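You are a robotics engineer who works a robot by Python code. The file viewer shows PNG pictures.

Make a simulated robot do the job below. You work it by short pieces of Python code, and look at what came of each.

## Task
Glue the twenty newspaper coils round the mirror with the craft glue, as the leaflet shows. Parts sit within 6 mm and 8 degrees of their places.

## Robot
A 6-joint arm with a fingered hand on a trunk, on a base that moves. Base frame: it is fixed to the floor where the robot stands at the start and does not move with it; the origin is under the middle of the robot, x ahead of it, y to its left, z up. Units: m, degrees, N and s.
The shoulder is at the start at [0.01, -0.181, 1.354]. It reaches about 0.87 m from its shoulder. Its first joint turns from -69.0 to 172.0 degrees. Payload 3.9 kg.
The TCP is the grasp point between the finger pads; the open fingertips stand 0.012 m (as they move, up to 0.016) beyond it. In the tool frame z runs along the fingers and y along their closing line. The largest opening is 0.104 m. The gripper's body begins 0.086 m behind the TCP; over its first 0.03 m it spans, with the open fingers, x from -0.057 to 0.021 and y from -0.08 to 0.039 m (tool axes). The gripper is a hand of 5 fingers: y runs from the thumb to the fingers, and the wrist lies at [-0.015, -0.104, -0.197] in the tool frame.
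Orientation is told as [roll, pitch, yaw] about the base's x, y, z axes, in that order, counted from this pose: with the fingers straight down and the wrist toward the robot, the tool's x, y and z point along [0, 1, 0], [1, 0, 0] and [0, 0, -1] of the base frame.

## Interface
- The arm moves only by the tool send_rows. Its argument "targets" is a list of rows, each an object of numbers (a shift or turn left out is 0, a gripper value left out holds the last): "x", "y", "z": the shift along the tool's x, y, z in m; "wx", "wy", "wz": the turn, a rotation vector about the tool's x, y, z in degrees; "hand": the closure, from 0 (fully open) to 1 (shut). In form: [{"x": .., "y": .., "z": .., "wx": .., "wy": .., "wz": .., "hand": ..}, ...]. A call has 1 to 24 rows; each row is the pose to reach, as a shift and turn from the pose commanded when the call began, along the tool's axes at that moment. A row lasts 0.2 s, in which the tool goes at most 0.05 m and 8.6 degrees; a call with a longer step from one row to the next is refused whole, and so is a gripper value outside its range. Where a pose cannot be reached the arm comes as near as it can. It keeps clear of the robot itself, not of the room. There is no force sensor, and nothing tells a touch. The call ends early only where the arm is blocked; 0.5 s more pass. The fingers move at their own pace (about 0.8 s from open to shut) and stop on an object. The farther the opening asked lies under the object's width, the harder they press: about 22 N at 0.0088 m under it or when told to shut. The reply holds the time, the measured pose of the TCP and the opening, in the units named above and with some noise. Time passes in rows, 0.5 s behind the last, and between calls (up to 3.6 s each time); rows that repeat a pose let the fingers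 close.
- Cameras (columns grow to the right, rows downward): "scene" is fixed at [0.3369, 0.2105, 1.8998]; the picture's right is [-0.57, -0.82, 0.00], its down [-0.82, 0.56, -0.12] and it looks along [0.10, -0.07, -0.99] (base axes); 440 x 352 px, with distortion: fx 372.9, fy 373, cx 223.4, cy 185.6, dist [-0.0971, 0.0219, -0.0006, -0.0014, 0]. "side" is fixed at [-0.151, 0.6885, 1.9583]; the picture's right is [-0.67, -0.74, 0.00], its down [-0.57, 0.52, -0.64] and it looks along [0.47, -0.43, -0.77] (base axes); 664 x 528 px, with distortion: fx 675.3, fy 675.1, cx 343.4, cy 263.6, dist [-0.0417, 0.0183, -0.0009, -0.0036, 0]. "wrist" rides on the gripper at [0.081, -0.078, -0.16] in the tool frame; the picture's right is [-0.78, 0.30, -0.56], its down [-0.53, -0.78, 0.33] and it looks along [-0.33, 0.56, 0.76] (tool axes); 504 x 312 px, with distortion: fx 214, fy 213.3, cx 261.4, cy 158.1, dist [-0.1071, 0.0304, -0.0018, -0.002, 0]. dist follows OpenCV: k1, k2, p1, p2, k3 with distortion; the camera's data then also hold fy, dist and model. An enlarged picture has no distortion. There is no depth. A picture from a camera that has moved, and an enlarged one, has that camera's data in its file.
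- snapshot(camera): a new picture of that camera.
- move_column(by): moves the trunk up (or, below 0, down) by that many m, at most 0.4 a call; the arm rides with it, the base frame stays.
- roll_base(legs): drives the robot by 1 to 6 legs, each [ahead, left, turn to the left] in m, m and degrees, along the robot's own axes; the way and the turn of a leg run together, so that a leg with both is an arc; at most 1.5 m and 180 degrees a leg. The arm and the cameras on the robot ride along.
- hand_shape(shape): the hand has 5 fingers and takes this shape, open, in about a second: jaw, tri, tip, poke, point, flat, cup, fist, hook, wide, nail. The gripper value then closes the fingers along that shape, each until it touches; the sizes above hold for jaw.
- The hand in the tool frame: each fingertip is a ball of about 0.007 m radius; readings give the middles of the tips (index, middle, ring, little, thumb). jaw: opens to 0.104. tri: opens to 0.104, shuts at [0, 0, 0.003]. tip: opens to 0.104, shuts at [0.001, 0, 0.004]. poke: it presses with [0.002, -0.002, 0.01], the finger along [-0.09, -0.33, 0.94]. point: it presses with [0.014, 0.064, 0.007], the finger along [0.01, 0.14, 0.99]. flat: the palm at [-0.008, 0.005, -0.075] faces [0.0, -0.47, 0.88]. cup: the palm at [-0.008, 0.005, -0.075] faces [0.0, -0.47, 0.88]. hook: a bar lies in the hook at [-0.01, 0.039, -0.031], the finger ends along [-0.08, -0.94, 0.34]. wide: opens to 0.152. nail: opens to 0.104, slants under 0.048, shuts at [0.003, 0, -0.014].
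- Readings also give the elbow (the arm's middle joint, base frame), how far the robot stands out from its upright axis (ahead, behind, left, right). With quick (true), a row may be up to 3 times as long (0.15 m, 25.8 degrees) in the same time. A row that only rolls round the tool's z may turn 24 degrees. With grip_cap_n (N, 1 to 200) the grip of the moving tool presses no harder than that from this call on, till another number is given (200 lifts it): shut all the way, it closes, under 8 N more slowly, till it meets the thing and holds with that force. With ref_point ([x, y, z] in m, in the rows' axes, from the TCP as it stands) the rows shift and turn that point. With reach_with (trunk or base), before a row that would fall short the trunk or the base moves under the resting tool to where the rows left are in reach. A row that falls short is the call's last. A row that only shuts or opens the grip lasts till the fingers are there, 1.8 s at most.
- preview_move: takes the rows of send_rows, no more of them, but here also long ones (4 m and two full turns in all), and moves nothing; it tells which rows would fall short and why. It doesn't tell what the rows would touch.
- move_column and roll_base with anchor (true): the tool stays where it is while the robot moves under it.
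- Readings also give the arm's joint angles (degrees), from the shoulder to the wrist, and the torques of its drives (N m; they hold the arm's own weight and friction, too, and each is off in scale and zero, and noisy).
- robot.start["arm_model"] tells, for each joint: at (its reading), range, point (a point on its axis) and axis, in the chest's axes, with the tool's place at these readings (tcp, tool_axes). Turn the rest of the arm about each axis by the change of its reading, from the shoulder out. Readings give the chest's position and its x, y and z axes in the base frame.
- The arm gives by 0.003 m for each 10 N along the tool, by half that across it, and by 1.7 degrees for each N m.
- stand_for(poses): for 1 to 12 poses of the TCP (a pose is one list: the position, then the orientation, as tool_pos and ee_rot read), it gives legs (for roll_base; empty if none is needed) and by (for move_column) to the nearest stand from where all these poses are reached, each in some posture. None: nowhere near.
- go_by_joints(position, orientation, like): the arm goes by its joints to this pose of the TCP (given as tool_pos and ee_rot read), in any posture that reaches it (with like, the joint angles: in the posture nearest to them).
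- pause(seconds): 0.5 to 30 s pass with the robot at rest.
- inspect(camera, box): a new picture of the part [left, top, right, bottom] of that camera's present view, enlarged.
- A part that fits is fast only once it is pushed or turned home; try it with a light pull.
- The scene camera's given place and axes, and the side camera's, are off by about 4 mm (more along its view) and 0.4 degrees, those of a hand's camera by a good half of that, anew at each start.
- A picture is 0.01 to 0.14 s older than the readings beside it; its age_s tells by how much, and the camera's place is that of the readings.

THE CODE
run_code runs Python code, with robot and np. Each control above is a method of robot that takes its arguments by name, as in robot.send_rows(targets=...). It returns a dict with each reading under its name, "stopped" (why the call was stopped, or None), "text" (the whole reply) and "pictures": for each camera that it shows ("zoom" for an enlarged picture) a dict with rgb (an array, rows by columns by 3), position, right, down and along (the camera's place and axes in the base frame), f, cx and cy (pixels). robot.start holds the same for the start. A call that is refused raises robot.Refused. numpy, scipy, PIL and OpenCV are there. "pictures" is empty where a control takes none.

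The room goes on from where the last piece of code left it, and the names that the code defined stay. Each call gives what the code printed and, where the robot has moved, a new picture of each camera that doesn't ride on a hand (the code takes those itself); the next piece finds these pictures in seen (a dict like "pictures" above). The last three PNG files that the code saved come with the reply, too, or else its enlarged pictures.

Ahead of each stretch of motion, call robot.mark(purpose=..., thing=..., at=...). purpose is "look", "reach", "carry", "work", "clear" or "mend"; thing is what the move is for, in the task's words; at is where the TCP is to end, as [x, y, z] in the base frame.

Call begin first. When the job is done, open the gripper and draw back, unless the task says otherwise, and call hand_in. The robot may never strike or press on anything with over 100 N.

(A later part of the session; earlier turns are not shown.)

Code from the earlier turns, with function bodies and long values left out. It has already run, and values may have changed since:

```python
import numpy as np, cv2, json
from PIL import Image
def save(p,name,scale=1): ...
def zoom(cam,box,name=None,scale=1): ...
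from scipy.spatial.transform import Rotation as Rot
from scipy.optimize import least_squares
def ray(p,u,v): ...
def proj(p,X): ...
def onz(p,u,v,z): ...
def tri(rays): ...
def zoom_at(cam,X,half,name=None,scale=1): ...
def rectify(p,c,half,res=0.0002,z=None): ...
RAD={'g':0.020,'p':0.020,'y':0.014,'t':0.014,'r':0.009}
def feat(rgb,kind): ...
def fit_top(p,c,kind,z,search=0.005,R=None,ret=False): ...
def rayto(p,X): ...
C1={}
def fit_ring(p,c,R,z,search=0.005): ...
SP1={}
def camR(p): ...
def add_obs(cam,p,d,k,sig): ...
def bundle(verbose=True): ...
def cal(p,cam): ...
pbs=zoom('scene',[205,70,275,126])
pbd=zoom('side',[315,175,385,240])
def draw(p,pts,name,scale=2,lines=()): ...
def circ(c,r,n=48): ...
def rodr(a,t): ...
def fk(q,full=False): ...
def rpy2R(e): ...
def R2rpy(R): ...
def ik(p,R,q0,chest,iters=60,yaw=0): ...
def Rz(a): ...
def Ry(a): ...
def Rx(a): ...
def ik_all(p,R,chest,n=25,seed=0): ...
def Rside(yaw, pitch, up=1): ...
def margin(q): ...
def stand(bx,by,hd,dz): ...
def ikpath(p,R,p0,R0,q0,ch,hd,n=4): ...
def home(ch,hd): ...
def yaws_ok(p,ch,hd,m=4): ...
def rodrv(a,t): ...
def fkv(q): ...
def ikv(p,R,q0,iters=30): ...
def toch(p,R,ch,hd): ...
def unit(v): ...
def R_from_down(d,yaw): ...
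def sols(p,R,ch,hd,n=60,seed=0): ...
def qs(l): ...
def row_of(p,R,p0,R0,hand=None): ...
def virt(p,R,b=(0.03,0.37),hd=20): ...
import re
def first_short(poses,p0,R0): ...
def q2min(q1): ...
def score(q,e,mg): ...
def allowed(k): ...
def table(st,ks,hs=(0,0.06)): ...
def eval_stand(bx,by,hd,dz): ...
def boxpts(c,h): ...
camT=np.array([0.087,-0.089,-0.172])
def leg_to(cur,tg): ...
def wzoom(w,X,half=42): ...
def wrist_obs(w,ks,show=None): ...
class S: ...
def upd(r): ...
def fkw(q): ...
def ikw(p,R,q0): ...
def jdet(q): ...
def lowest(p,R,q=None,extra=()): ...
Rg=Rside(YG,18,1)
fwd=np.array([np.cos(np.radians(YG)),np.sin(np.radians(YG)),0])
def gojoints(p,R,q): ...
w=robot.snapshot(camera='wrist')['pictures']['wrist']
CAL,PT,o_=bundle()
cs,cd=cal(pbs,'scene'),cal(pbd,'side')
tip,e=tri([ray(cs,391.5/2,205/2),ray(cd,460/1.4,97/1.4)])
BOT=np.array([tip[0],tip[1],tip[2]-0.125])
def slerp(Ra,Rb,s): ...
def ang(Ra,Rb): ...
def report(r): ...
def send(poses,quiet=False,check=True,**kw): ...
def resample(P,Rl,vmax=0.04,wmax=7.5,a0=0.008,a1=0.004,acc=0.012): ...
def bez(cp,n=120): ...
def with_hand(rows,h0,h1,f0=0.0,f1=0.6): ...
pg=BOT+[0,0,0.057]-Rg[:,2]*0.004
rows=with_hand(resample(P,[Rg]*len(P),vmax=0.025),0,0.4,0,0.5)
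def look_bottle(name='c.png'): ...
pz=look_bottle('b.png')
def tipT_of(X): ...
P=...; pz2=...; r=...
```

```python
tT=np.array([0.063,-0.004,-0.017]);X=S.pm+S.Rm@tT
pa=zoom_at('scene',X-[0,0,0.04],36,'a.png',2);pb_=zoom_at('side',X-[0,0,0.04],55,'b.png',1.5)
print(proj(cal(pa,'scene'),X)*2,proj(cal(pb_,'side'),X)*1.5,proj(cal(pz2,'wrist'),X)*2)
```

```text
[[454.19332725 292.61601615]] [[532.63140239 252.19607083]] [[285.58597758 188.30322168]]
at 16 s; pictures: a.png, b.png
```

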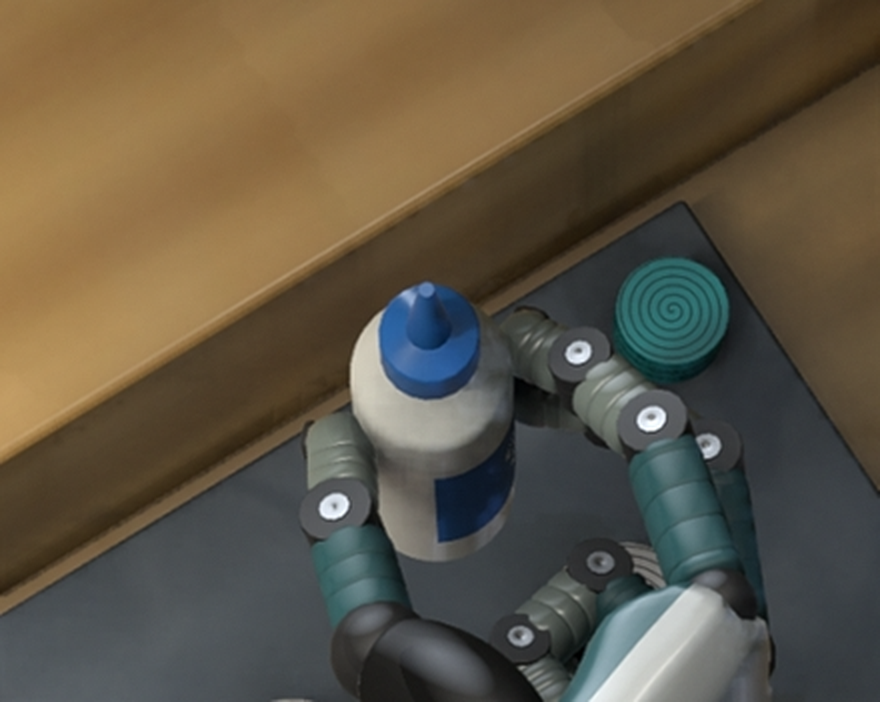

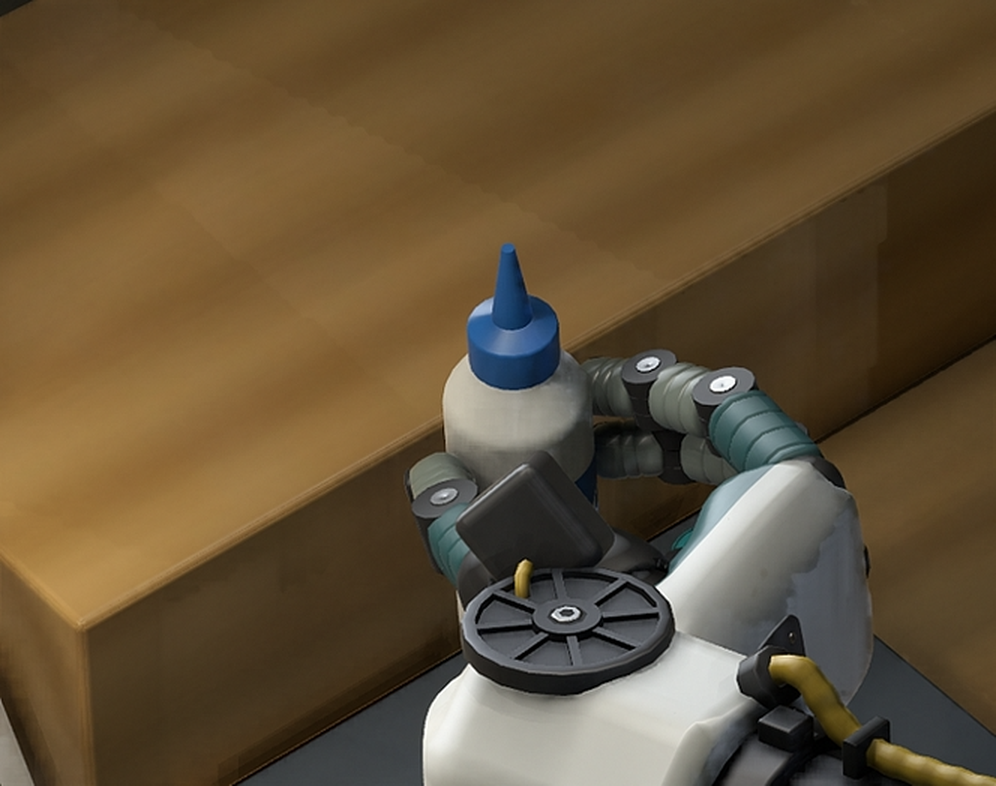

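```python
from scipy.ndimage import distance_transform_edt as edt, label as cclabel
def circ3(c,ax,r,n=40):
    a=unit(np.cross(ax,[0.3,0.5,0.81]));b=np.cross(ax,a);t=np.linspace(0,2*np.pi,n,endpoint=False)
    return c+r*(np.outer(np.cos(t),a)+np.outer(np.sin(t),b))
PROF=[0.0018,0.0205,0.0048,0.0245,0.0110,0.0365]
def cap_parts(tp,ax,pr):
    r0,d1,r1,d2,r2,d3=pr
    return [np.vstack([circ3(tp,ax,r0),circ3(tp-ax*d1,ax,r1)]),np.vstack([circ3(tp-ax*d1,ax,r1),circ3(tp-ax*d2,ax,r2),circ3(tp-ax*d3,ax,r2)])]
def bluemask(p):
    a=np.asarray(p['rgb']).astype(float);s=a.sum(-1)+1
    return ((a[...,2]-a[...,0])/s>0.11)&(a[...,2]>a[...,1]*1.18)&(s>35)
def cap_edges(p,tp,ax):
    m=bluemask(p).astype(np.uint8);m=cv2.morphologyEx(m,cv2.MORPH_CLOSE,np.ones((3,3),np.uint8))
    lab,n=cclabel(m);c=proj(p,tp-ax*0.026)[0];best=None
    for i in range(1,n+1):
        yy,xx=np.nonzero(lab==i)
        if len(xx)<150: continue
        d=np.hypot(xx.mean()-c[0],yy.mean()-c[1])
        if best is None or d<best[0]: best=(d,i)
    cs_,_=cv2.findContours((lab==best[1]).astype(np.uint8),cv2.RETR_EXTERNAL,cv2.CHAIN_APPROX_NONE)
    E=max(cs_,key=len)[:,0].astype(float);return E[::max(1,len(E)//120)]
def sd_hull(E,pts):
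    from scipy.spatial import ConvexHull
    eq=ConvexHull(pts).equations;return (E@eq[:,:2].T+eq[:,2]).max(1)
def fit_bottle(pics,tp,ax,fitprof=False,wprior=0.3):
    Es=[cap_edges(p,tp,ax) for p in pics];a=unit(np.cross(ax,[0.3,0.5,0.81]));b=np.cross(ax,a)
    def un(x): return tp+x[:3]*1e-3,unit(ax+(a*x[3]+b*x[4])*0.02),(np.array(PROF)+x[5:]*1e-3 if fitprof else PROF)
    def res(x):
        t,n,pr=un(x);out=[]
        for p,E in zip(pics,Es):
            sc=np.linalg.norm(t-p['position'])/p['f']*1e3
            out.append((np.minimum.reduce([sd_hull(E,proj(p,P)) for P in cap_parts(t,n,pr)])+0.5)*sc/0.15)
        return np.concatenate(out+[x*wprior*0.1])
    o=least_squares(res,np.zeros(11 if fitprof else 5),loss='soft_l1',diff_step=None,x_scale=1.0)
    t,n,pr=un(o.x);return t,n,pr,np.median(np.abs(o.fun))*0.15
t0,n0,pr,e=fit_bottle([cal(pbs,'scene'),cal(pbd,'side')],BOT+[0,0,0.125],np.array([0,0,1.]),True);print(t0,n0,np.round(pr,4),e)
PROF=list(pr)
pics=[cal(pa,'scene'),cal(pb_,'side'),cal(pz2,'wrist')]
X,e=tri([ray(pics[0],427/2,290/2),ray(pics[1],507.5/1.5,248/1.5),ray(pics[2],252/2,211/2)]);print(tipT_of(X),e)
t1,n1,_,e=fit_bottle(pics,X,np.array([0,0,1.]));print(tipT_of(t1),S.Rm.T@n1,n1,e)
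t2_,n2,_,e=fit_bottle(pics[2:],X,np.array([0,0,1.]));print('wrist only',tipT_of(t2_),S.Rm.T@n2,e)
def bottle_pts(t,n): return cap_parts(t,n,PROF)+[circ3(t-n*0.05,n,0.018),circ3(t-n*0.123,n,0.018)]
draw(pics[0],bottle_pts(t1,n1),'a.png');draw(pics[2],bottle_pts(t1,n1),'b.png');
```

```text
[ 0.6379168  -0.03500685  0.93782288] [ 0.00620849 -0.00884309  0.99994163] [0.0014 0.0205 0.0046 0.0249 0.0108 0.0361] 0.10336670939027257
[ 0.06526585 -0.0091956  -0.01546932] [np.float64(0.00017681153736311822), np.float64(0.0003961556437154374), np.float64(0.0004931282732330468)]
[ 0.06529839 -0.00861719 -0.01461052] [ 0.95659494 -0.04376659 -0.2881156 ] [0.027425   0.03356763 0.9990601 ] 0.23068648504426176
wrist only [ 0.06556353 -0.00858987 -0.01490705] [ 0.96405477 -0.0451608  -0.26183756] 0.08390187429210147
at 16 s; pictures: a.png, b.png
```

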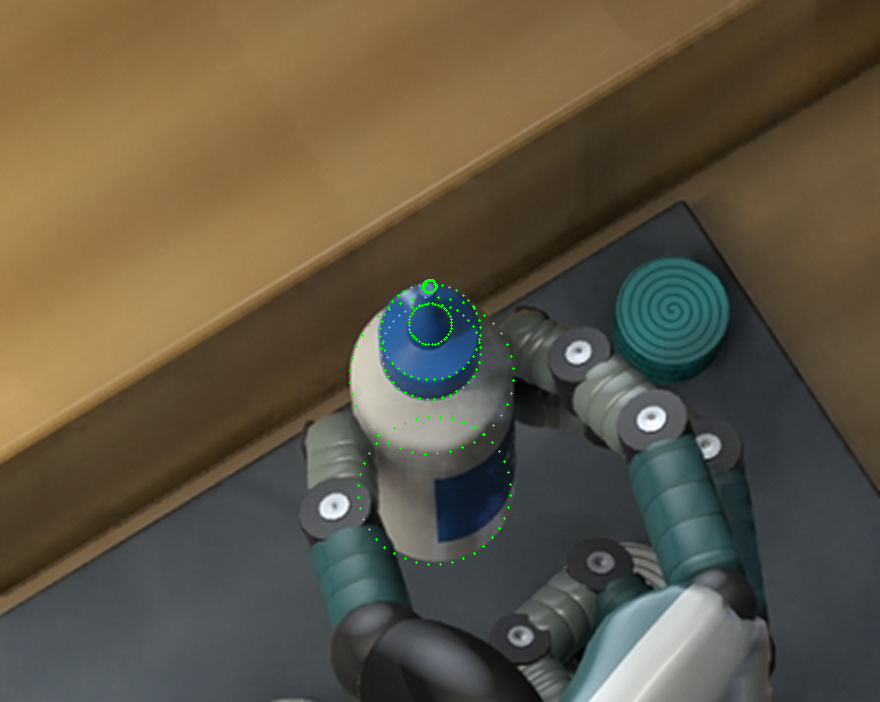

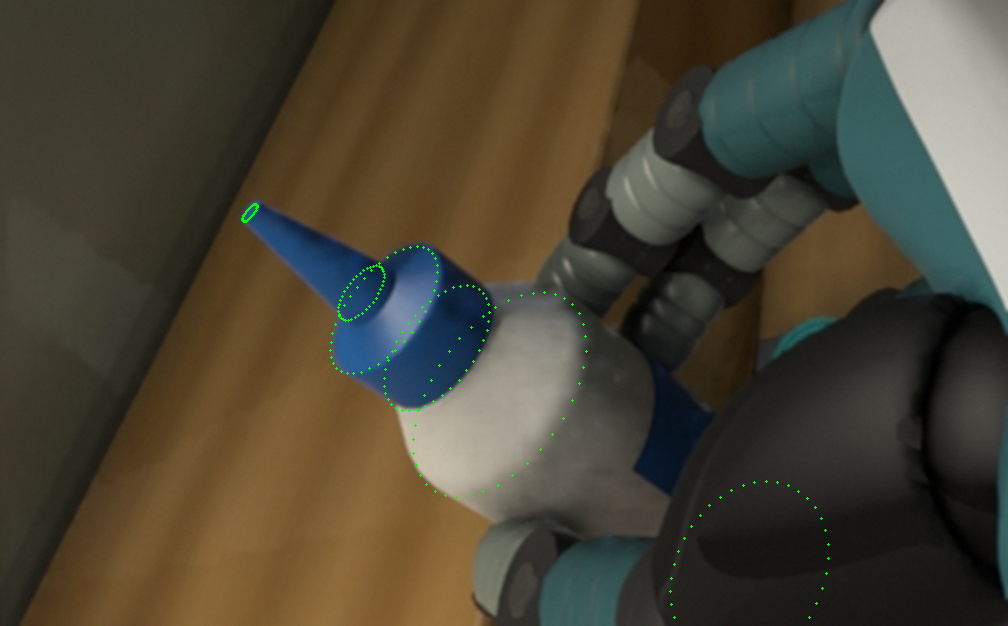

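```python
tipT=np.array([0.0655,-0.0087,-0.0149]);nT=unit([0.96,-0.044,-0.275])
def best_down(tipT,nT,clear=0.020):
    v=tipT-camT;m=unit(v-nT*(v@nT))
    for a in np.arange(10,50,0.5):
        d=nT*np.cos(np.radians(a))+m*np.sin(np.radians(a))
        if v@d-0.017>=clear: return d,a
dT,al=best_down(tipT,nT);print(dT,al)
def qpath(poses,q0):
    q=q0.copy();out=[]
    for pr in poses:
        q,e=ikw(pr[0],pr[1],q);out.append((q.copy(),e))
    return out
def audit(poses,q0,extra_fn=None,show=True):
    o=qpath(poses,q0);qp=q0
    for (q,e),pr in zip(o,poses):
        lz=lowest(pr[0],pr[1])[0]
        if show: print(pr[0].round(3),qs([q]),'e%.4f'%e,'dq %d'%np.abs(q-qp).max(),'low %.3f'%lz,'det %.2f'%jdet(q)[0],'q2m %d'%(q[1]-q2min(q[0])),extra_fn(*pr[:2]) if extra_fn else '')
        qp=q
    return o[-1][0]
def roll_path(pa,Ra,qa,pb,Rb,qb,fixtip=(0.15,0.7),n=100):
    """orientation from the joint line; the nozzle reaches the place above its goal before it points down"""
    Rl=[];P=[];ta=pa+Ra@tipT;tb=pb+Rb@tipT
    Ea=Ra@fkw(qa)[1].T;Eb=Rb@fkw(qb)[1].T
    for s in np.linspace(0,1,n):
        p,R=fkw(qa+(qb-qa)*s);R=slerp(Ea,Eb,s)@R
        u=np.clip(s/fixtip[1],0,1);u=u*u*(3-2*u)*0.5+0.5*np.sin(u*np.pi/2)
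        t=ta+(tb-ta)*u
        zc=pa[2]+(pb[2]-pa[2])*s+0.085*np.sin(np.pi*s**0.9)
        pp=t-R@tipT;pp[2]=zc
        P.append(pp);Rl.append(R)
    return np.array(P),Rl
for k in ('I6','I4','I2','I0'):
    for y in (20,30,40):
        Rd=R_from_down(dT,y);q,e=ikw(PT[k]+[0,0,0.004]-Rd@tipT,Rd,[0,25,0,70,-70,45,-20]);print(k,y,qs([q]),round(e,4),end=' | ')
    print()
Rd=R_from_down(dT,30);pdn=PT['I6']+[0,0,0.03]-Rd@tipT
qd,e=ikw(pdn,Rd,[0,25,0,70,-70,45,-20])
P,Rl=roll_path(S.p,S.R,S.q,pdn,Rd,qd)
rows=resample(P,Rl,vmax=0.04,wmax=8.2,a0=0.02,a1=0.01,acc=0.02)
audit(rows,S.q,lambda p,R:((p+R@tipT).round(3),round((R@nT)[2],2)));print(len(rows))
```

```text
[0.94039511 0.23005905 0.25045932] 34.5
I6 20 -11 34 68 -52 46 -24 0.0 | I6 30 -6 35 61 -55 59 -26 0.0 | I6 40 0 36 52 -61 73 -29 0.0 | 
I4 20 -20 26 84 -62 36 -18 0.0 | I4 30 -18 29 80 -63 48 -20 0.0 | I4 40 -14 31 74 -65 60 -22 0.0 | 
I2 20 -3 18 72 -78 40 -10 0.0 | I2 30 1 20 67 -77 51 -14 0.0 | I2 40 5 22 60 -78 63 -18 0.0 | 
I0 20 8 26 53 -67 49 -19 0.0 | I0 30 13 27 45 -69 62 -23 0.0 | I0 40 21 28 32 -74 75 -30 0.0 | 
[ 0.61  -0.027  0.946] -2 46 75 141 60 -6 e0.0000 dq 6 low 0.910 det 0.73 q2m 43 (array([ 0.618, -0.013,  1.012]), np.float64(0.99))
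[ 0.605 -0.021  0.958] -3 44 77 133 62 -7 e0.0000 dq 8 low 0.923 det 0.74 q2m 42 (array([0.611, 0.002, 1.021]), np.float64(0.96))
[ 0.598 -0.013  0.967] -5 43 79 124 63 -9 e0.0000 dq 8 low 0.920 det 0.75 q2m 40 (array([0.604, 0.019, 1.027]), np.float64(0.92))
[ 0.592 -0.003  0.976] -6 41 80 115 64 -10 e0.0000 dq 8 low 0.910 det 0.75 q2m 38 (array([0.596, 0.037, 1.031]), np.float64(0.85))
[0.585 0.01  0.984] -8 39 81 107 65 -11 e0.0000 dq 8 low 0.901 det 0.75 q2m 36 (array([0.587, 0.056, 1.033]), np.float64(0.78))
[0.577 0.023 0.991] -9 37 81 98 65 -13 e0.0000 dq 8 low 0.892 det 0.74 q2m 35 (array([0.579, 0.076, 1.033]), np.float64(0.68))
[0.57  0.039 0.997] -10 35 81 89 65 -14 e0.0000 dq 8 low 0.883 det 0.73 q2m 33 (array([0.57 , 0.097, 1.031]), np.float64(0.58))
[0.563 0.055 1.001] -11 33 81 80 65 -15 e0.0000 dq 8 low 0.876 det 0.73 q2m 31 (array([0.561, 0.118, 1.027]), np.float64(0.46))
[0.556 0.073 1.004] -12 32 80 71 65 -16 e0.0000 dq 8 low 0.869 det 0.72 q2m 29 (array([0.552, 0.138, 1.022]), np.float64(0.34))
[0.55  0.091 1.006] -12 30 79 62 65 -16 e0.0000 dq 8 low 0.864 det 0.72 q2m 28 (array([0.543, 0.158, 1.015]), np.float64(0.21))
[0.544 0.11  1.007] -13 29 78 54 66 -17 e0.0000 dq 8 low 0.860 det 0.72 q2m 27 (array([0.535, 0.177, 1.007]), np.float64(0.08))
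[0.538 0.128 1.007] -13 28 77 46 66 -18 e0.0000 dq 8 low 0.858 det 0.73 q2m 26 (array([0.527, 0.194, 0.997]), np.float64(-0.06))
[0.534 0.146 1.005] -14 28 75 38 66 -19 e0.0000 dq 7 low 0.857 det 0.74 q2m 25 (array([0.52 , 0.21 , 0.987]), np.float64(-0.19))
[0.529 0.164 1.003] -14 28 74 31 66 -21 e0.0000 dq 7 low 0.858 det 0.74 q2m 25 (array([0.514, 0.224, 0.976]), np.float64(-0.31))
[0.526 0.18  0.999] -14 28 73 24 66 -22 e0.0000 dq 6 low 0.856 det 0.75 q2m 25 (array([0.509, 0.235, 0.964]), np.float64(-0.43))
[0.524 0.195 0.994] -14 28 71 17 66 -23 e0.0000 dq 6 low 0.847 det 0.75 q2m 26 (array([0.505, 0.244, 0.952]), np.float64(-0.55))
[0.523 0.207 0.988] -14 29 70 11 65 -24 e0.0000 dq 6 low 0.840 det 0.76 q2m 27 (array([0.503, 0.25 , 0.94 ]), np.float64(-0.64))
[0.523 0.218 0.981] -14 30 69 4 65 -25 e0.0000 dq 6 low 0.834 det 0.76 q2m 28 (array([0.501, 0.253, 0.927]), np.float64(-0.73))
[0.523 0.226 0.973] -13 31 67 -2 64 -25 e0.0000 dq 6 low 0.831 det 0.76 q2m 29 (array([0.501, 0.253, 0.915]), np.float64(-0.8))
[0.523 0.235 0.965] -13 33 66 -9 64 -26 e0.0000 dq 6 low 0.831 det 0.76 q2m 30 (array([0.501, 0.253, 0.904]), np.float64(-0.86))
[0.523 0.244 0.956] -12 34 65 -15 63 -26 e0.0000 dq 6 low 0.832 det 0.76 q2m 31 (array([0.501, 0.253, 0.892]), np.float64(-0.9))
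[0.523 0.254 0.946] -12 35 65 -22 61 -26 e0.0000 dq 6 low 0.836 det 0.76 q2m 32 (array([0.501, 0.253, 0.882]), np.float64(-0.92))
[0.522 0.263 0.936] -11 36 65 -29 60 -26 e0.0000 dq 7 low 0.841 det 0.76 q2m 33 (array([0.501, 0.253, 0.872]), np.float64(-0.92))
[0.52  0.272 0.926] -11 37 65 -37 59 -25 e0.0000 dq 7 low 0.848 det 0.76 q2m 34 (array([0.501, 0.253, 0.864]), np.float64(-0.91))
[0.518 0.28  0.916] -10 37 66 -45 58 -24 e0.0000 dq 7 low 0.857 det 0.76 q2m 35 (array([0.501, 0.253, 0.856]), np.float64(-0.88))
[0.516 0.286 0.909] -9 38 67 -50 57 -23 e0.0000 dq 5 low 0.864 det 0.76 q2m 35 (array([0.501, 0.253, 0.851]), np.float64(-0.85))
[0.515 0.289 0.904] -9 38 67 -54 57 -22 e0.0000 dq 3 low 0.868 det 0.76 q2m 36 (array([0.501, 0.253, 0.849]), np.float64(-0.82))
27
at 16 s; pictures: none, as the robot has not moved
```

```python
def arm_low(q):
    pp,RR,pts,axs=fk(q,True);f=lambda X:S.Rc@X+S.ch
    a=axs[4];c=pts[4]
    L=[(f(c),.042),(f(c-a*0.065),.04),(f(c-a*0.095),.03),(f(pts[5]),.04)]
    return min(X[2]-r for X,r in L)
def roll_path(pa,Ra,qa,pb,Rb,qb,fix=0.72,n=100,bump=0.085,q6dip=18):
    Rl=[];P=[];ta=pa+Ra@tipT;tb=pb+Rb@tipT
    Ea=Ra@fkw(qa)[1].T;Eb=Rb@fkw(qb)[1].T
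    for s in np.linspace(0,1,n):
        q=qa+(qb-qa)*s;q[5]-=q6dip*np.sin(np.pi*s)
        p,R=fkw(q);R=slerp(Ea,Eb,s)@R
        u=np.clip(s/fix,0,1);u=u*u*(3-2*u)*0.5+0.5*np.sin(u*np.pi/2)
        t=ta+(tb-ta)*u
        pp=t-R@tipT;pp[2]=pa[2]+(pb[2]-pa[2])*s+bump*np.sin(np.pi*s**1.15)
        P.append(pp);Rl.append(R)
    return np.array(P),Rl
Rd=R_from_down(dT,25);pdn=PT['I6']+[0,0,0.03]-Rd@tipT
qd,e=ikw(pdn,Rd,[0,25,0,70,-70,45,-20])
P,Rl=roll_path(S.p,S.R,S.q,pdn,Rd,qd)
rows=resample(P,Rl,vmax=0.04,wmax=8.3,a0=0.02,a1=0.012,acc=0.02)
audit(rows,S.q,lambda p,R:((p+R@tipT).round(3),round(float((R@nT)[2]),2)));print(len(rows))
print([round(arm_low(q),3) for q,e in qpath(rows,S.q)])
print(first_short(rows[:24],S.p,S.R)[1][:200])
```

```text
[ 0.611 -0.027  0.94 ] -2 46 74 141 57 -5 e0.0000 dq 6 low 0.903 det 0.71 q2m 43 (array([ 0.618, -0.013,  1.006]), 0.99)
[ 0.606 -0.021  0.946] -5 45 76 133 56 -5 e0.0000 dq 8 low 0.911 det 0.70 q2m 42 (array([0.612, 0.001, 1.01 ]), 0.97)
[ 0.601 -0.014  0.953] -7 44 77 125 55 -5 e0.0000 dq 7 low 0.914 det 0.69 q2m 42 (array([0.605, 0.016, 1.013]), 0.93)
[ 0.596 -0.004  0.96 ] -10 44 79 118 55 -5 e0.0000 dq 7 low 0.908 det 0.67 q2m 41 (array([0.597, 0.033, 1.016]), 0.88)
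[0.59  0.007 0.967] -12 44 81 111 54 -7 e0.0000 dq 6 low 0.905 det 0.65 q2m 41 (array([0.589, 0.052, 1.018]), 0.81)
[0.584 0.02  0.973] -15 44 83 105 54 -9 e0.0000 dq 6 low 0.905 det 0.62 q2m 41 (array([0.581, 0.071, 1.019]), 0.73)
[0.578 0.035 0.98 ] -17 44 86 99 54 -11 e0.0000 dq 5 low 0.906 det 0.59 q2m 42 (array([0.573, 0.09 , 1.018]), 0.64)
[0.572 0.05  0.986] -20 44 88 94 53 -15 e0.0000 dq 4 low 0.909 det 0.56 q2m 42 (array([0.564, 0.11 , 1.017]), 0.54)
[0.566 0.067 0.991] -22 45 91 90 52 -19 e0.0000 dq 4 low 0.913 det 0.53 q2m 42 (array([0.555, 0.129, 1.015]), 0.43)
[0.56  0.084 0.996] -24 45 93 86 51 -24 e0.0000 dq 4 low 0.918 det 0.49 q2m 43 (array([0.547, 0.149, 1.011]), 0.31)
[0.555 0.102 1.   ] -26 45 96 82 50 -29 e0.0000 dq 4 low 0.923 det 0.46 q2m 43 (array([0.539, 0.167, 1.006]), 0.19)
[0.55  0.12  1.003] -27 45 98 78 48 -34 e0.0000 dq 5 low 0.928 det 0.42 q2m 43 (array([0.531, 0.185, 1.   ]), 0.06)
[0.545 0.138 1.004] -28 45 100 74 45 -39 e0.0000 dq 4 low 0.933 det 0.38 q2m 43 (array([0.524, 0.201, 0.993]), -0.07)
[0.541 0.156 1.004] -29 45 101 69 42 -43 e0.0000 dq 4 low 0.937 det 0.34 q2m 42 (array([0.518, 0.216, 0.984]), -0.2)
[0.538 0.173 1.003] -29 44 102 64 39 -47 e0.0000 dq 5 low 0.929 det 0.30 q2m 41 (array([0.512, 0.229, 0.975]), -0.32)
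[0.535 0.189 1.001] -29 42 102 56 36 -48 e0.0000 dq 7 low 0.918 det 0.26 q2m 40 (array([0.508, 0.239, 0.965]), -0.44)
[0.533 0.203 0.997] -28 41 101 46 33 -48 e0.0000 dq 9 low 0.908 det 0.24 q2m 38 (array([0.504, 0.247, 0.954]), -0.54)
[0.532 0.215 0.991] -27 39 98 34 31 -44 e0.0000 dq 12 low 0.898 det 0.24 q2m 36 (array([0.502, 0.252, 0.943]), -0.64)
[0.532 0.225 0.984] -25 37 94 20 31 -38 e0.0000 dq 13 low 0.888 det 0.27 q2m 35 (array([0.501, 0.253, 0.931]), -0.72)
[0.532 0.234 0.976] -24 37 90 7 33 -33 e0.0000 dq 12 low 0.880 det 0.33 q2m 34 (array([0.501, 0.253, 0.919]), -0.79)
[0.531 0.243 0.966] -22 37 86 -4 35 -29 e0.0000 dq 11 low 0.873 det 0.41 q2m 34 (array([0.501, 0.253, 0.906]), -0.84)
[0.53  0.252 0.956] -20 37 82 -15 38 -27 e0.0000 dq 10 low 0.868 det 0.48 q2m 34 (array([0.501, 0.253, 0.894]), -0.87)
[0.528 0.261 0.944] -18 37 79 -24 41 -24 e0.0000 dq 9 low 0.865 det 0.54 q2m 34 (array([0.501, 0.253, 0.883]), -0.89)
[0.525 0.27  0.932] -16 37 76 -33 44 -23 e0.0000 dq 9 low 0.864 det 0.60 q2m 35 (array([0.501, 0.253, 0.871]), -0.89)
[0.522 0.278 0.92 ] -14 37 73 -42 47 -22 e0.0000 dq 8 low 0.865 det 0.65 q2m 35 (array([0.501, 0.253, 0.861]), -0.87)
[0.52  0.284 0.91 ] -12 38 72 -48 49 -21 e0.0000 dq 6 low 0.866 det 0.68 q2m 35 (array([0.501, 0.253, 0.853]), -0.84)
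[0.518 0.288 0.904] -11 38 71 -52 50 -21 e0.0000 dq 3 low 0.868 det 0.70 q2m 35 (array([0.501, 0.253, 0.849]), -0.82)
27
[np.float64(0.923), np.float64(0.917), np.float64(0.912), np.float64(0.906), np.float64(0.903), np.float64(0.902), np.float64(0.904), np.float64(0.906), np.float64(0.911), np.float64(0.915), np.float64(0.921), np.float64(0.926), np.float64(0.931), np.float64(0.935), np.float64(0.938), np.float64(0.941), np.float64(0.942), np.float64(0.942), np.float64(0.928), np.float64(0.912), np.float64(0.897), np.float64(0.886), np.float64(0.879), np.float64(0.875), np.float64(0.875), np.float64(0.876), np.float64(0.877)]
would fall short: row 24 (row 24: joint 4 at its end (1 is at the shoulder); short by 0.004 m and 129.0 degrees; another posture of the arm reaches the last pose; with reach_with the robot looks for a
at 16 s; pictures: scene, side
```

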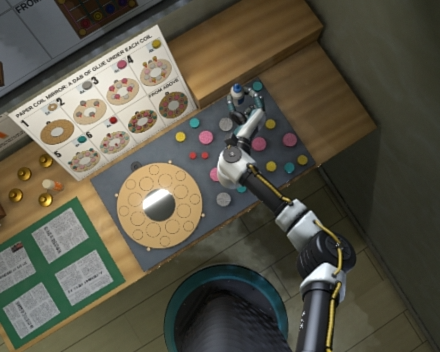

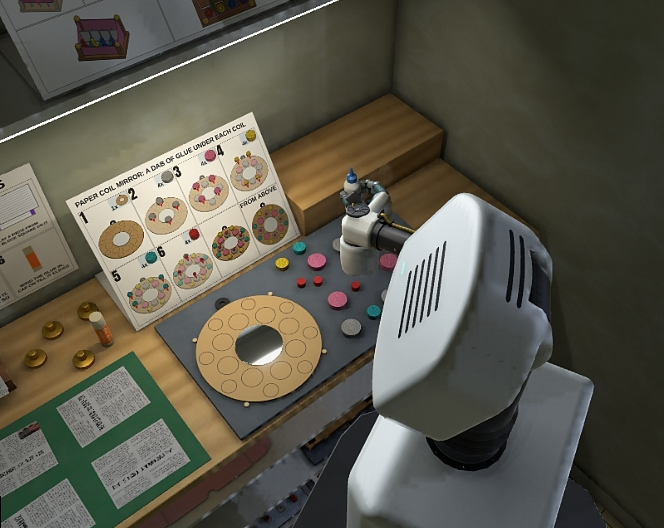

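```python
def rows_of(poses,p0,R0):
    out=[];prev=np.zeros(3)
    for pr in poses:
        d=row_of(pr[0],pr[1],p0,R0,pr[2] if len(pr)>2 else None)
        w=np.array([d['wx'],d['wy'],d['wz']]);a=np.linalg.norm(w)
        if a>90:
            w2=w*(a-360)/a
            if np.linalg.norm(w2-prev)<np.linalg.norm(w-prev): w=w2
        d['wx'],d['wy'],d['wz']=map(float,w);prev=w;out.append(d)
    return out
def first_short(poses,p0,R0):
    r=robot.preview_move(targets=rows_of([pr[:2] for pr in poses],p0,R0))
    t=r['text']
    if t.startswith('every row'): return None,t
    m=re.search(r'row (\d+)',t);return int(m.group(1))-1,t
def send(poses,quiet=False,check=True,tol=0.008,**kw):
    for i in range(0,len(poses),24):
        ch=poses[i:i+24]
        if check:
            j,tx=first_short(ch,S.p,S.R)
            if j is not None: raise RuntimeError('preview: '+tx[:400])
        r=robot.send_rows(targets=rows_of(ch,S.p,S.R),**kw)
        upd(r);S.p=np.array(ch[-1][0],float);S.R=ch[-1][1].copy()
        for pr in ch:
            if len(pr)>2 and pr[2] is not None: S.h=pr[2]
        if not quiet: report(r)
        if r['stopped'] or np.linalg.norm(S.pm-S.p)>tol:
            print(r['text']);raise RuntimeError('stopped or off')
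    return r
P,Rl=roll_path(S.p,S.R,S.q,pdn,Rd,qd,bump=0.095,q6dip=12)
rows=resample(P,Rl,vmax=0.04,wmax=9.6,a0=0.02,a1=0.012,acc=0.02)
o=qpath(rows,S.q)
print(len(rows),min(arm_low(q) for q,e in o),min(lowest(*x)[0] for x in rows),min(jdet(q)[0] for q,e in o))
assert len(rows)<=24
robot.mark(purpose='carry',thing='craft glue',at=pdn.round(4).tolist())
r=send(rows,quick=True);print(r['fingertips'])
def measure_bottle(name=None):
    global tipT,nT
    w=robot.snapshot(camera='wrist')['pictures']['wrist']
    pz=cal(wzoom(w,S.pm+S.Rm@(tipT-nT*0.012),70),'wrist')
    t,n,_,e=fit_bottle([pz],S.pm+S.Rm@tipT,S.Rm@nT)
    print('tip',t.round(4),'in tool',tipT_of(t).round(4),(S.Rm.T@n).round(3),'fit',round(e,2))
    if name: draw(pz,cap_parts(t,n,PROF)[:1],name)
    return t,n,e
t,n,e=measure_bottle('c.png')
zoom_at('side',PT['I6']+[0,0,0.02],55,'b.png',1.5);
```

```text
23 0.8751960640990388 0.8645754783390294 0.3327559667051943
t 21.2 stop None p [0.5186 0.2866 0.905 ] err [ 0.3 -1.3  0.5] [ 0.1 -0.2 -0.2] open 0.0284 q -12 38 72 -53 49 -20
[[0.0091, 0.0192, 0.0037], [-0.0072, 0.0203, 0.0038], [-0.0256, -0.0046, -0.0651], [-0.037, -0.0061, -0.0713], [0.001, -0.0261, 0.0031]]
tip [0.4981 0.2626 0.8495] in tool [ 0.0622  0.0016 -0.0141] [ 0.97   0.057 -0.235] fit 0.18
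at 21 s; pictures: scene, side, c.png, b.png
```

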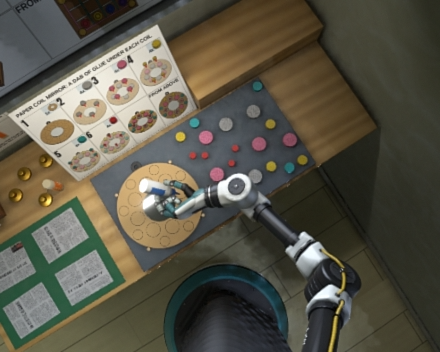

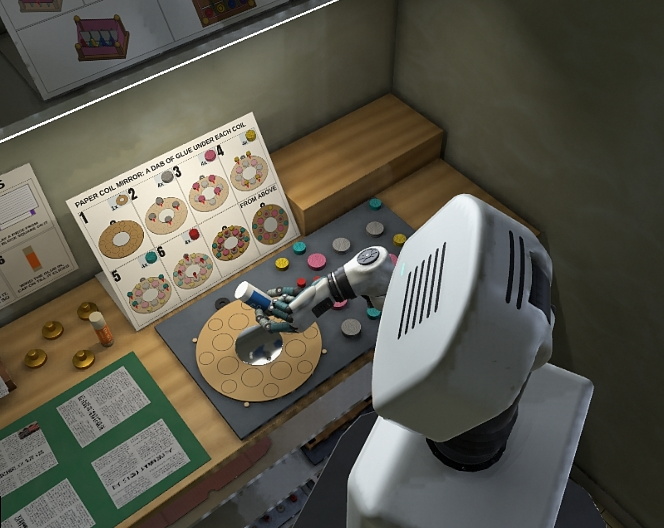

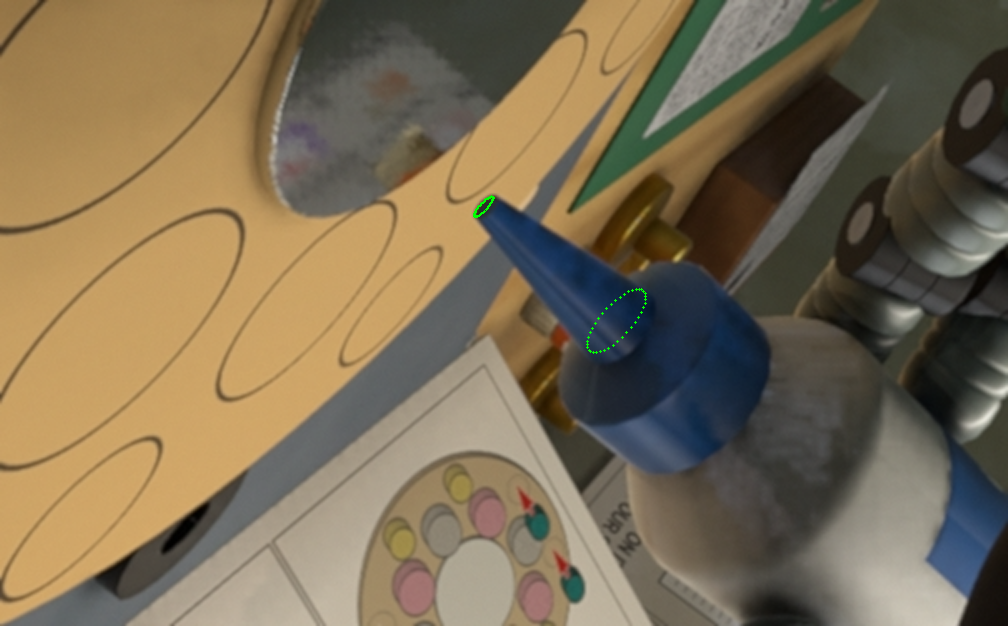

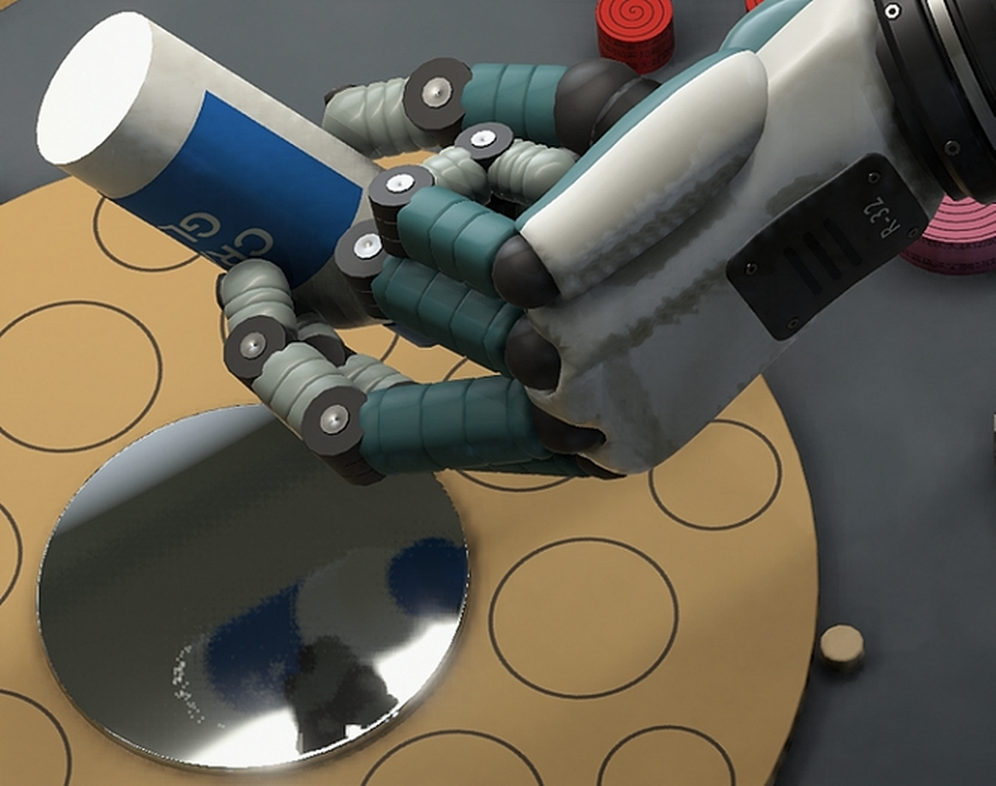

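```python
pa=cal(zoom_at('scene',PT['I6']+[0,0.01,0.03],36),'scene')
draw(pa,bottle_pts(t,n)+[circ(PT['I6'],0.0205)],'a.png')
w=robot.snapshot(camera='wrist')['pictures']['wrist']
pz=cal(wzoom(w,PT['I6']+[0,0,0.012],110),'wrist');draw(pz,[circ(PT['I6'],0.0205),circ(PT['I7'],0.0205),circ(PT['I0'],0.0205),[t]],'b.png')
wrist_obs(w,['I6','I7','I0'])
```

```text
I6 [5.7 3.1 0. ] 0.0202 15.2
I7 [2.6 0.2 0. ] 0.0198 8.9
I0 [-4.1  4.5  0. ] 0.0205 5.1
at 21 s; pictures: a.png, b.png
```

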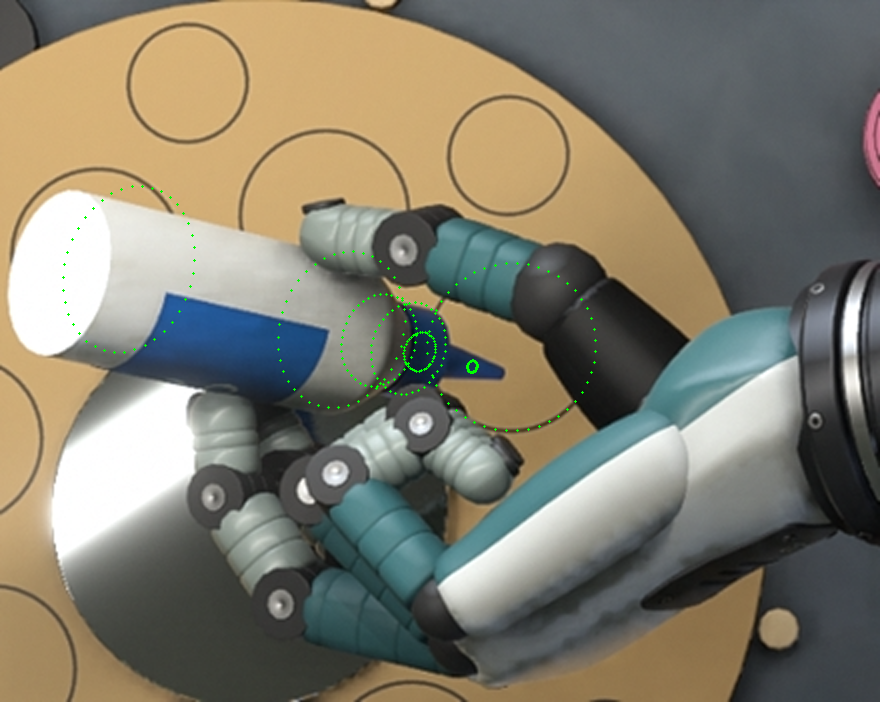

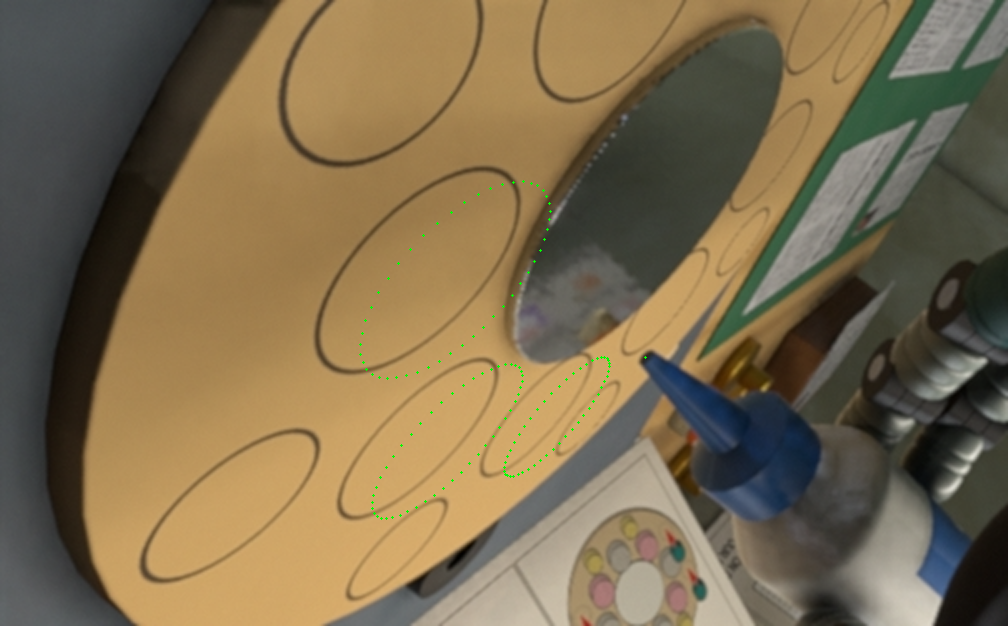

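```python
def wrist_obs2(w,ks,dzs=np.arange(-0.008,0.0021,0.001),thr=25):
    for k in ks:
        pz=wzoom(w,PT[k],60);pc=cal(pz,'wrist');best=None
        for dz in dzs:
            f=fit_ring(pc,PT[k],0.0205 if k[0]=='I' else 0.0145,PT[k][2]+dz,0.004)
            if abs(f[1]-(0.0205 if k[0]=='I' else 0.0145))<0.0007 and (best is None or f[2]>best[2]): best=f
        if best is None: print(k,'none');continue
        f=best;print(k,((f[0]-PT[k])*1e3).round(1),round(f[1],4),round(f[2],1))
        if f[2]>thr:
            uv=proj(pc,f[0])[0];add_obs('wrist',pz,ray(pz,*uv)[1],k,0.002)
wrist_obs2(w,['I6','I7','I5','O6','O7','I0'])
CAL,PT,o_=bundle()
print({k:PT[k].round(4).tolist() for k in ('I0','I4','I6','g1','g4')})
pz=cal(wzoom(w,PT['I6']+[0,0,0.012],110),'wrist');draw(pz,[circ(PT[k],0.0205 if k[0]=='I' else 0.0145) for k in SP1],'b.png');
```

```text
I6 [ 1.1 -2.4 -5. ] 0.0209 96.5
I7 [ 0.3 -3.9 -4. ] 0.0207 92.4
I5 [ 0.9 -0.3 -6. ] 0.0211 93.4
O6 [ 2.  -3.1 -5. ] 0.0149 98.9
O7 [ 1.  -3.7 -4. ] 0.0147 75.4
I0 [ 0.5 -3.6 -4. ] 0.0207 67.1
scene [-0.2 -1.9 -2.5] [ 0.08 -0.17  0.1 ]
side [-0.1  0.9 -3.7] [-0.17 -0.23 -0.43]
wrist [2.9 0.2 4.2] [ 0.1  -0.14  0.31]
z [0.8222 0.8155] sd [0.0002 0.0003 0.0003 0.0002 0.0003 0.0002] cost 19.03338670746889 101
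{'I0': [0.5803, 0.3228, 0.8155], 'I4': [0.4326, 0.329, 0.8155], 'I6': [0.5034, 0.2521, 0.8155], 'g1': [0.4136, 0.162, 0.8222], 'g4': [0.5802, -0.0619, 0.8222]}
at 21 s; pictures: b.png
```

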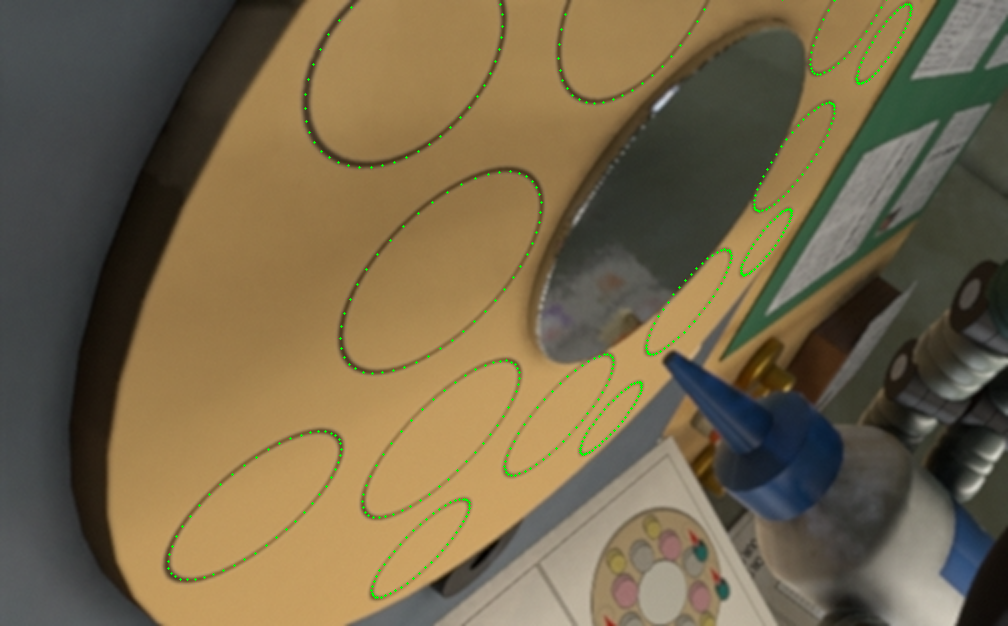

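```python
pa=cal(zoom_at('scene',np.array([0.501,0.2634,0.8486]),36),'scene');save(pa,'a.png',2)
t,n,e=measure_bottle()
X,e=tri([ray(pa,503/2,373/2),rayto(pz,t)]);print('tri',X.round(4),tipT_of(X).round(4),e, proj(pa,X)*2)
```

```text
tip [0.4998 0.2648 0.8507] in tool [ 0.0602  0.0025 -0.012 ] [ 0.964  0.044 -0.263] fit 0.17
tri [0.4933 0.2558 0.8533] [ 0.0614 -0.0028 -0.0221] [np.float64(0.00015655880172771671), np.float64(0.0001565588017278059)] [[502.98748439 373.66643345]]
at 21 s; pictures: a.png
```

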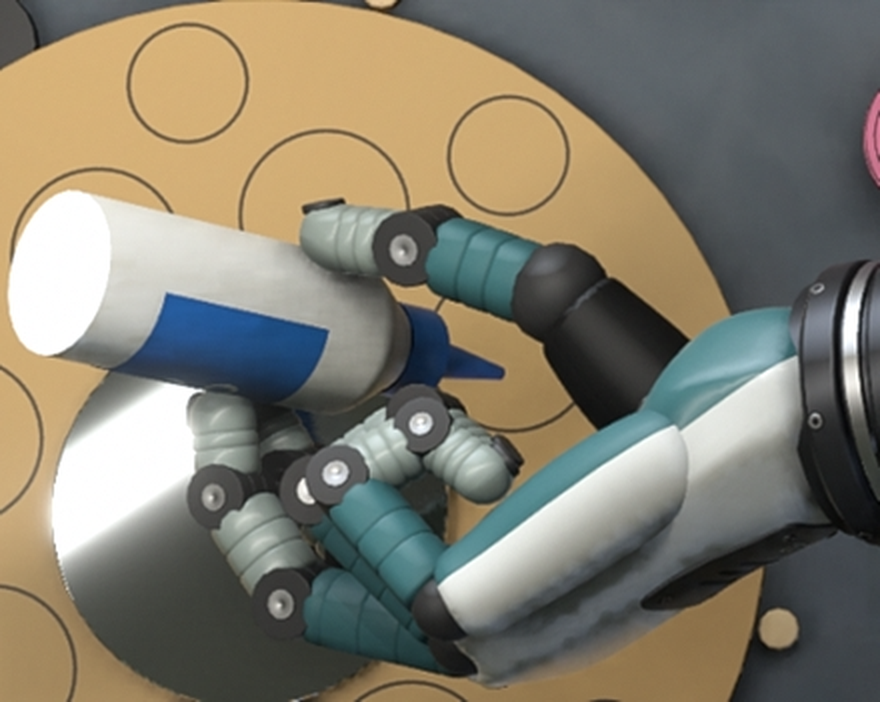

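```python
pb_=cal(zoom_at('side',np.array([0.5013,0.2534,0.8386]),55,'b.png',1.5),'side')
Xb,e=tri([ray(pa,60/2,273/2),ray(pb_,95/1.5,88/1.5)]);print(Xb,e,np.linalg.norm(X-Xb),S.Rm.T@unit(X-Xb),np.degrees(np.arccos(-unit(X-Xb)[2])))
n=unit(X-Xb)
pzz=cal(wzoom(w,X-n*0.012,70),'wrist')
im=draw(pzz,bottle_pts(X,n),None);m=cv2.resize(bluemask(pzz).astype(np.uint8)*255,None,fx=2,fy=2)
Image.fromarray(np.vstack([im,np.dstack([m]*3)])).save('c.png')
```

```text
[0.55150967 0.31790674 0.94716363] [np.float64(8.130288859391292e-05), np.float64(8.13028885939061e-05)] 0.126743979598372 [ 0.90640831 -0.03749154 -0.42073551] 42.20908791968376
at 21 s; pictures: b.png, c.png
```

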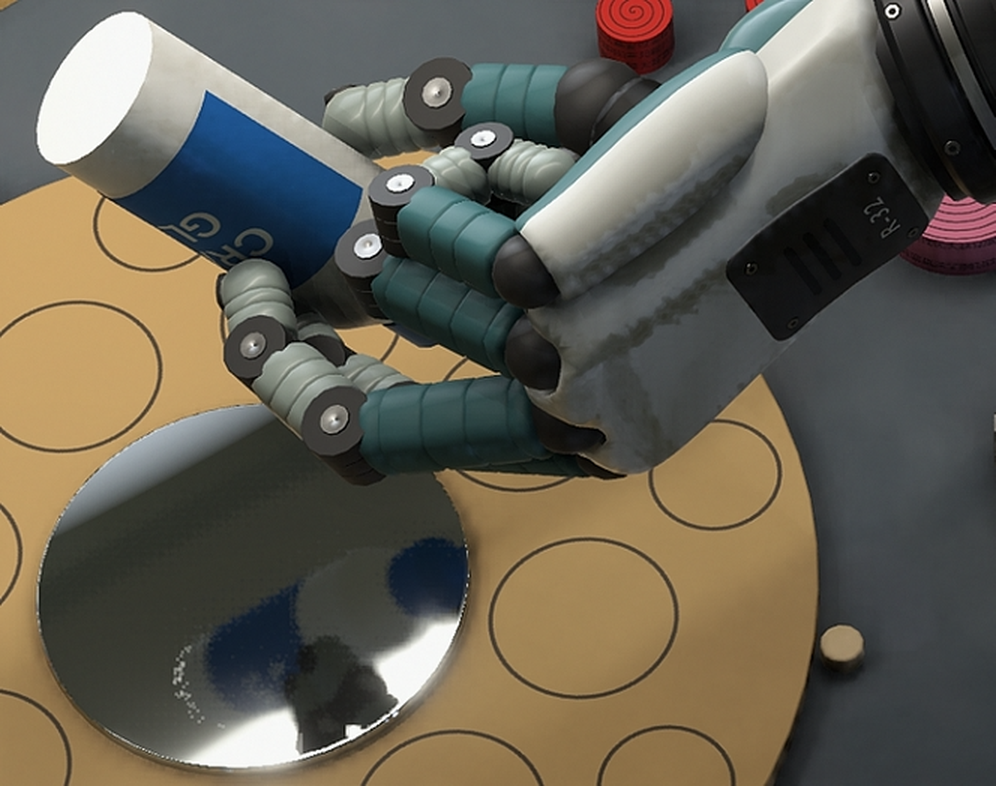

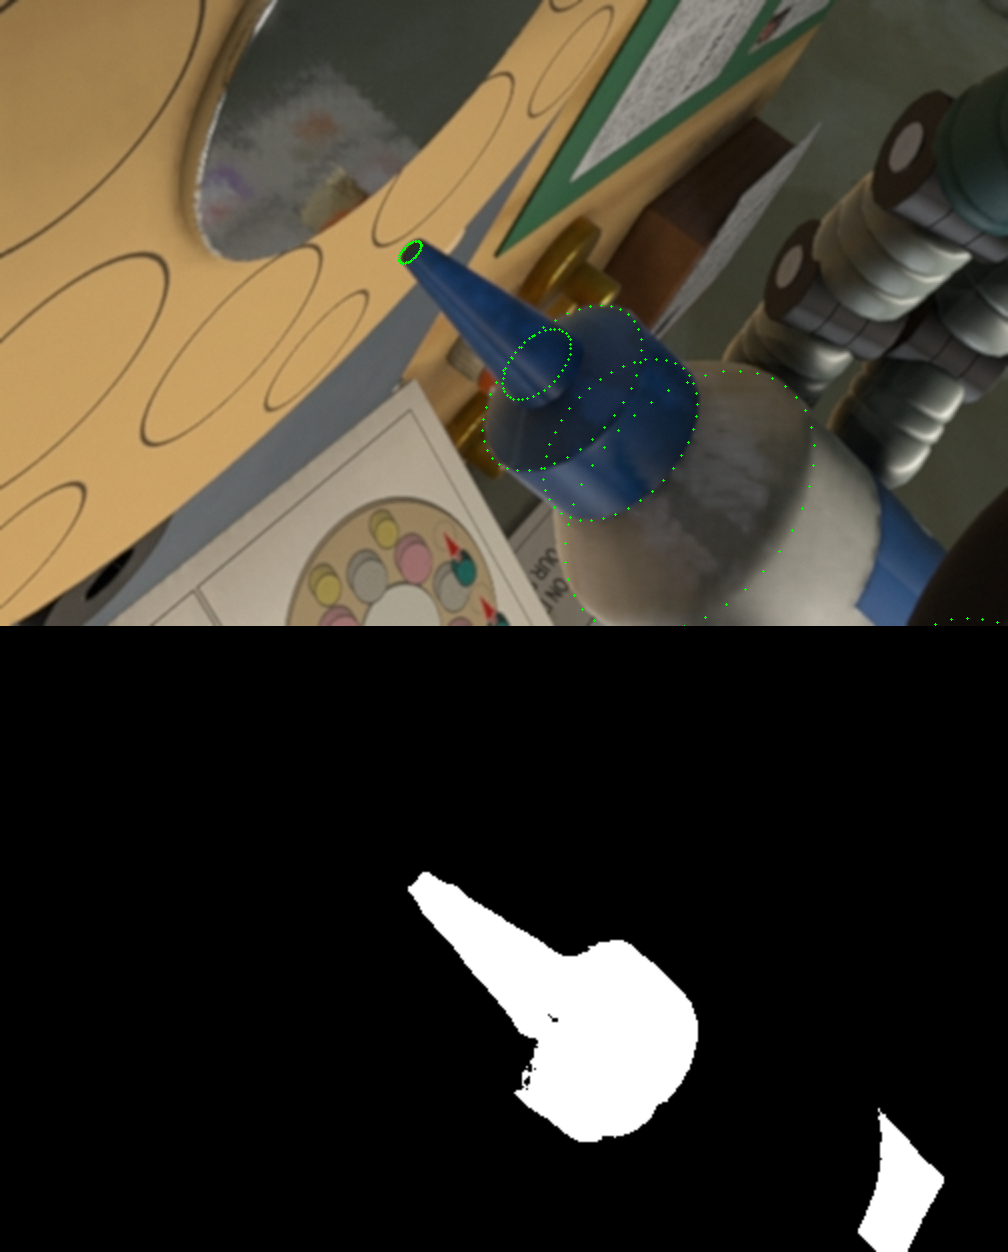

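```python
tipT=tipT_of(X);nT=S.Rm.T@n
def tip_goal(k,h): return PT[k]+[0,0,h]
off=S.pm-S.p
goal=tip_goal('I6',0.0045);pn=S.p+(goal-X)
robot.mark(purpose='work',thing='craft glue on the right grey spot',at=pn.round(4).tolist())
P=bez([S.p,pn+[0,0,0.015],pn])
r=send([(p,R,None) for p,R in resample(P,[S.R]*len(P),vmax=0.015,a0=0.008,a1=0.003)])
def look_tip(name='c.png',half=60):
    w=robot.snapshot(camera='wrist')['pictures']['wrist']
    pz=cal(wzoom(w,S.pm+S.Rm@tipT,half),'wrist')
    tp=S.pm+S.Rm@tipT
    draw(pz,[[tp],[[tp[0],tp[1],PT['I0'][2]]]],name);return pz
pz=look_tip()
pa=cal(zoom_at('scene',PT['I6']+[0,0.01,0.02],36,'a.png',2),'scene')
```

```text
t 22.3 stop None p [0.5263 0.2846 0.8726] err [-2.1  0.4  1.4] [ 0.1 -0.  -0.2] open 0.0284 q -6 34 61 -54 54 -25
at 22 s; pictures: scene, side, c.png, a.png
```

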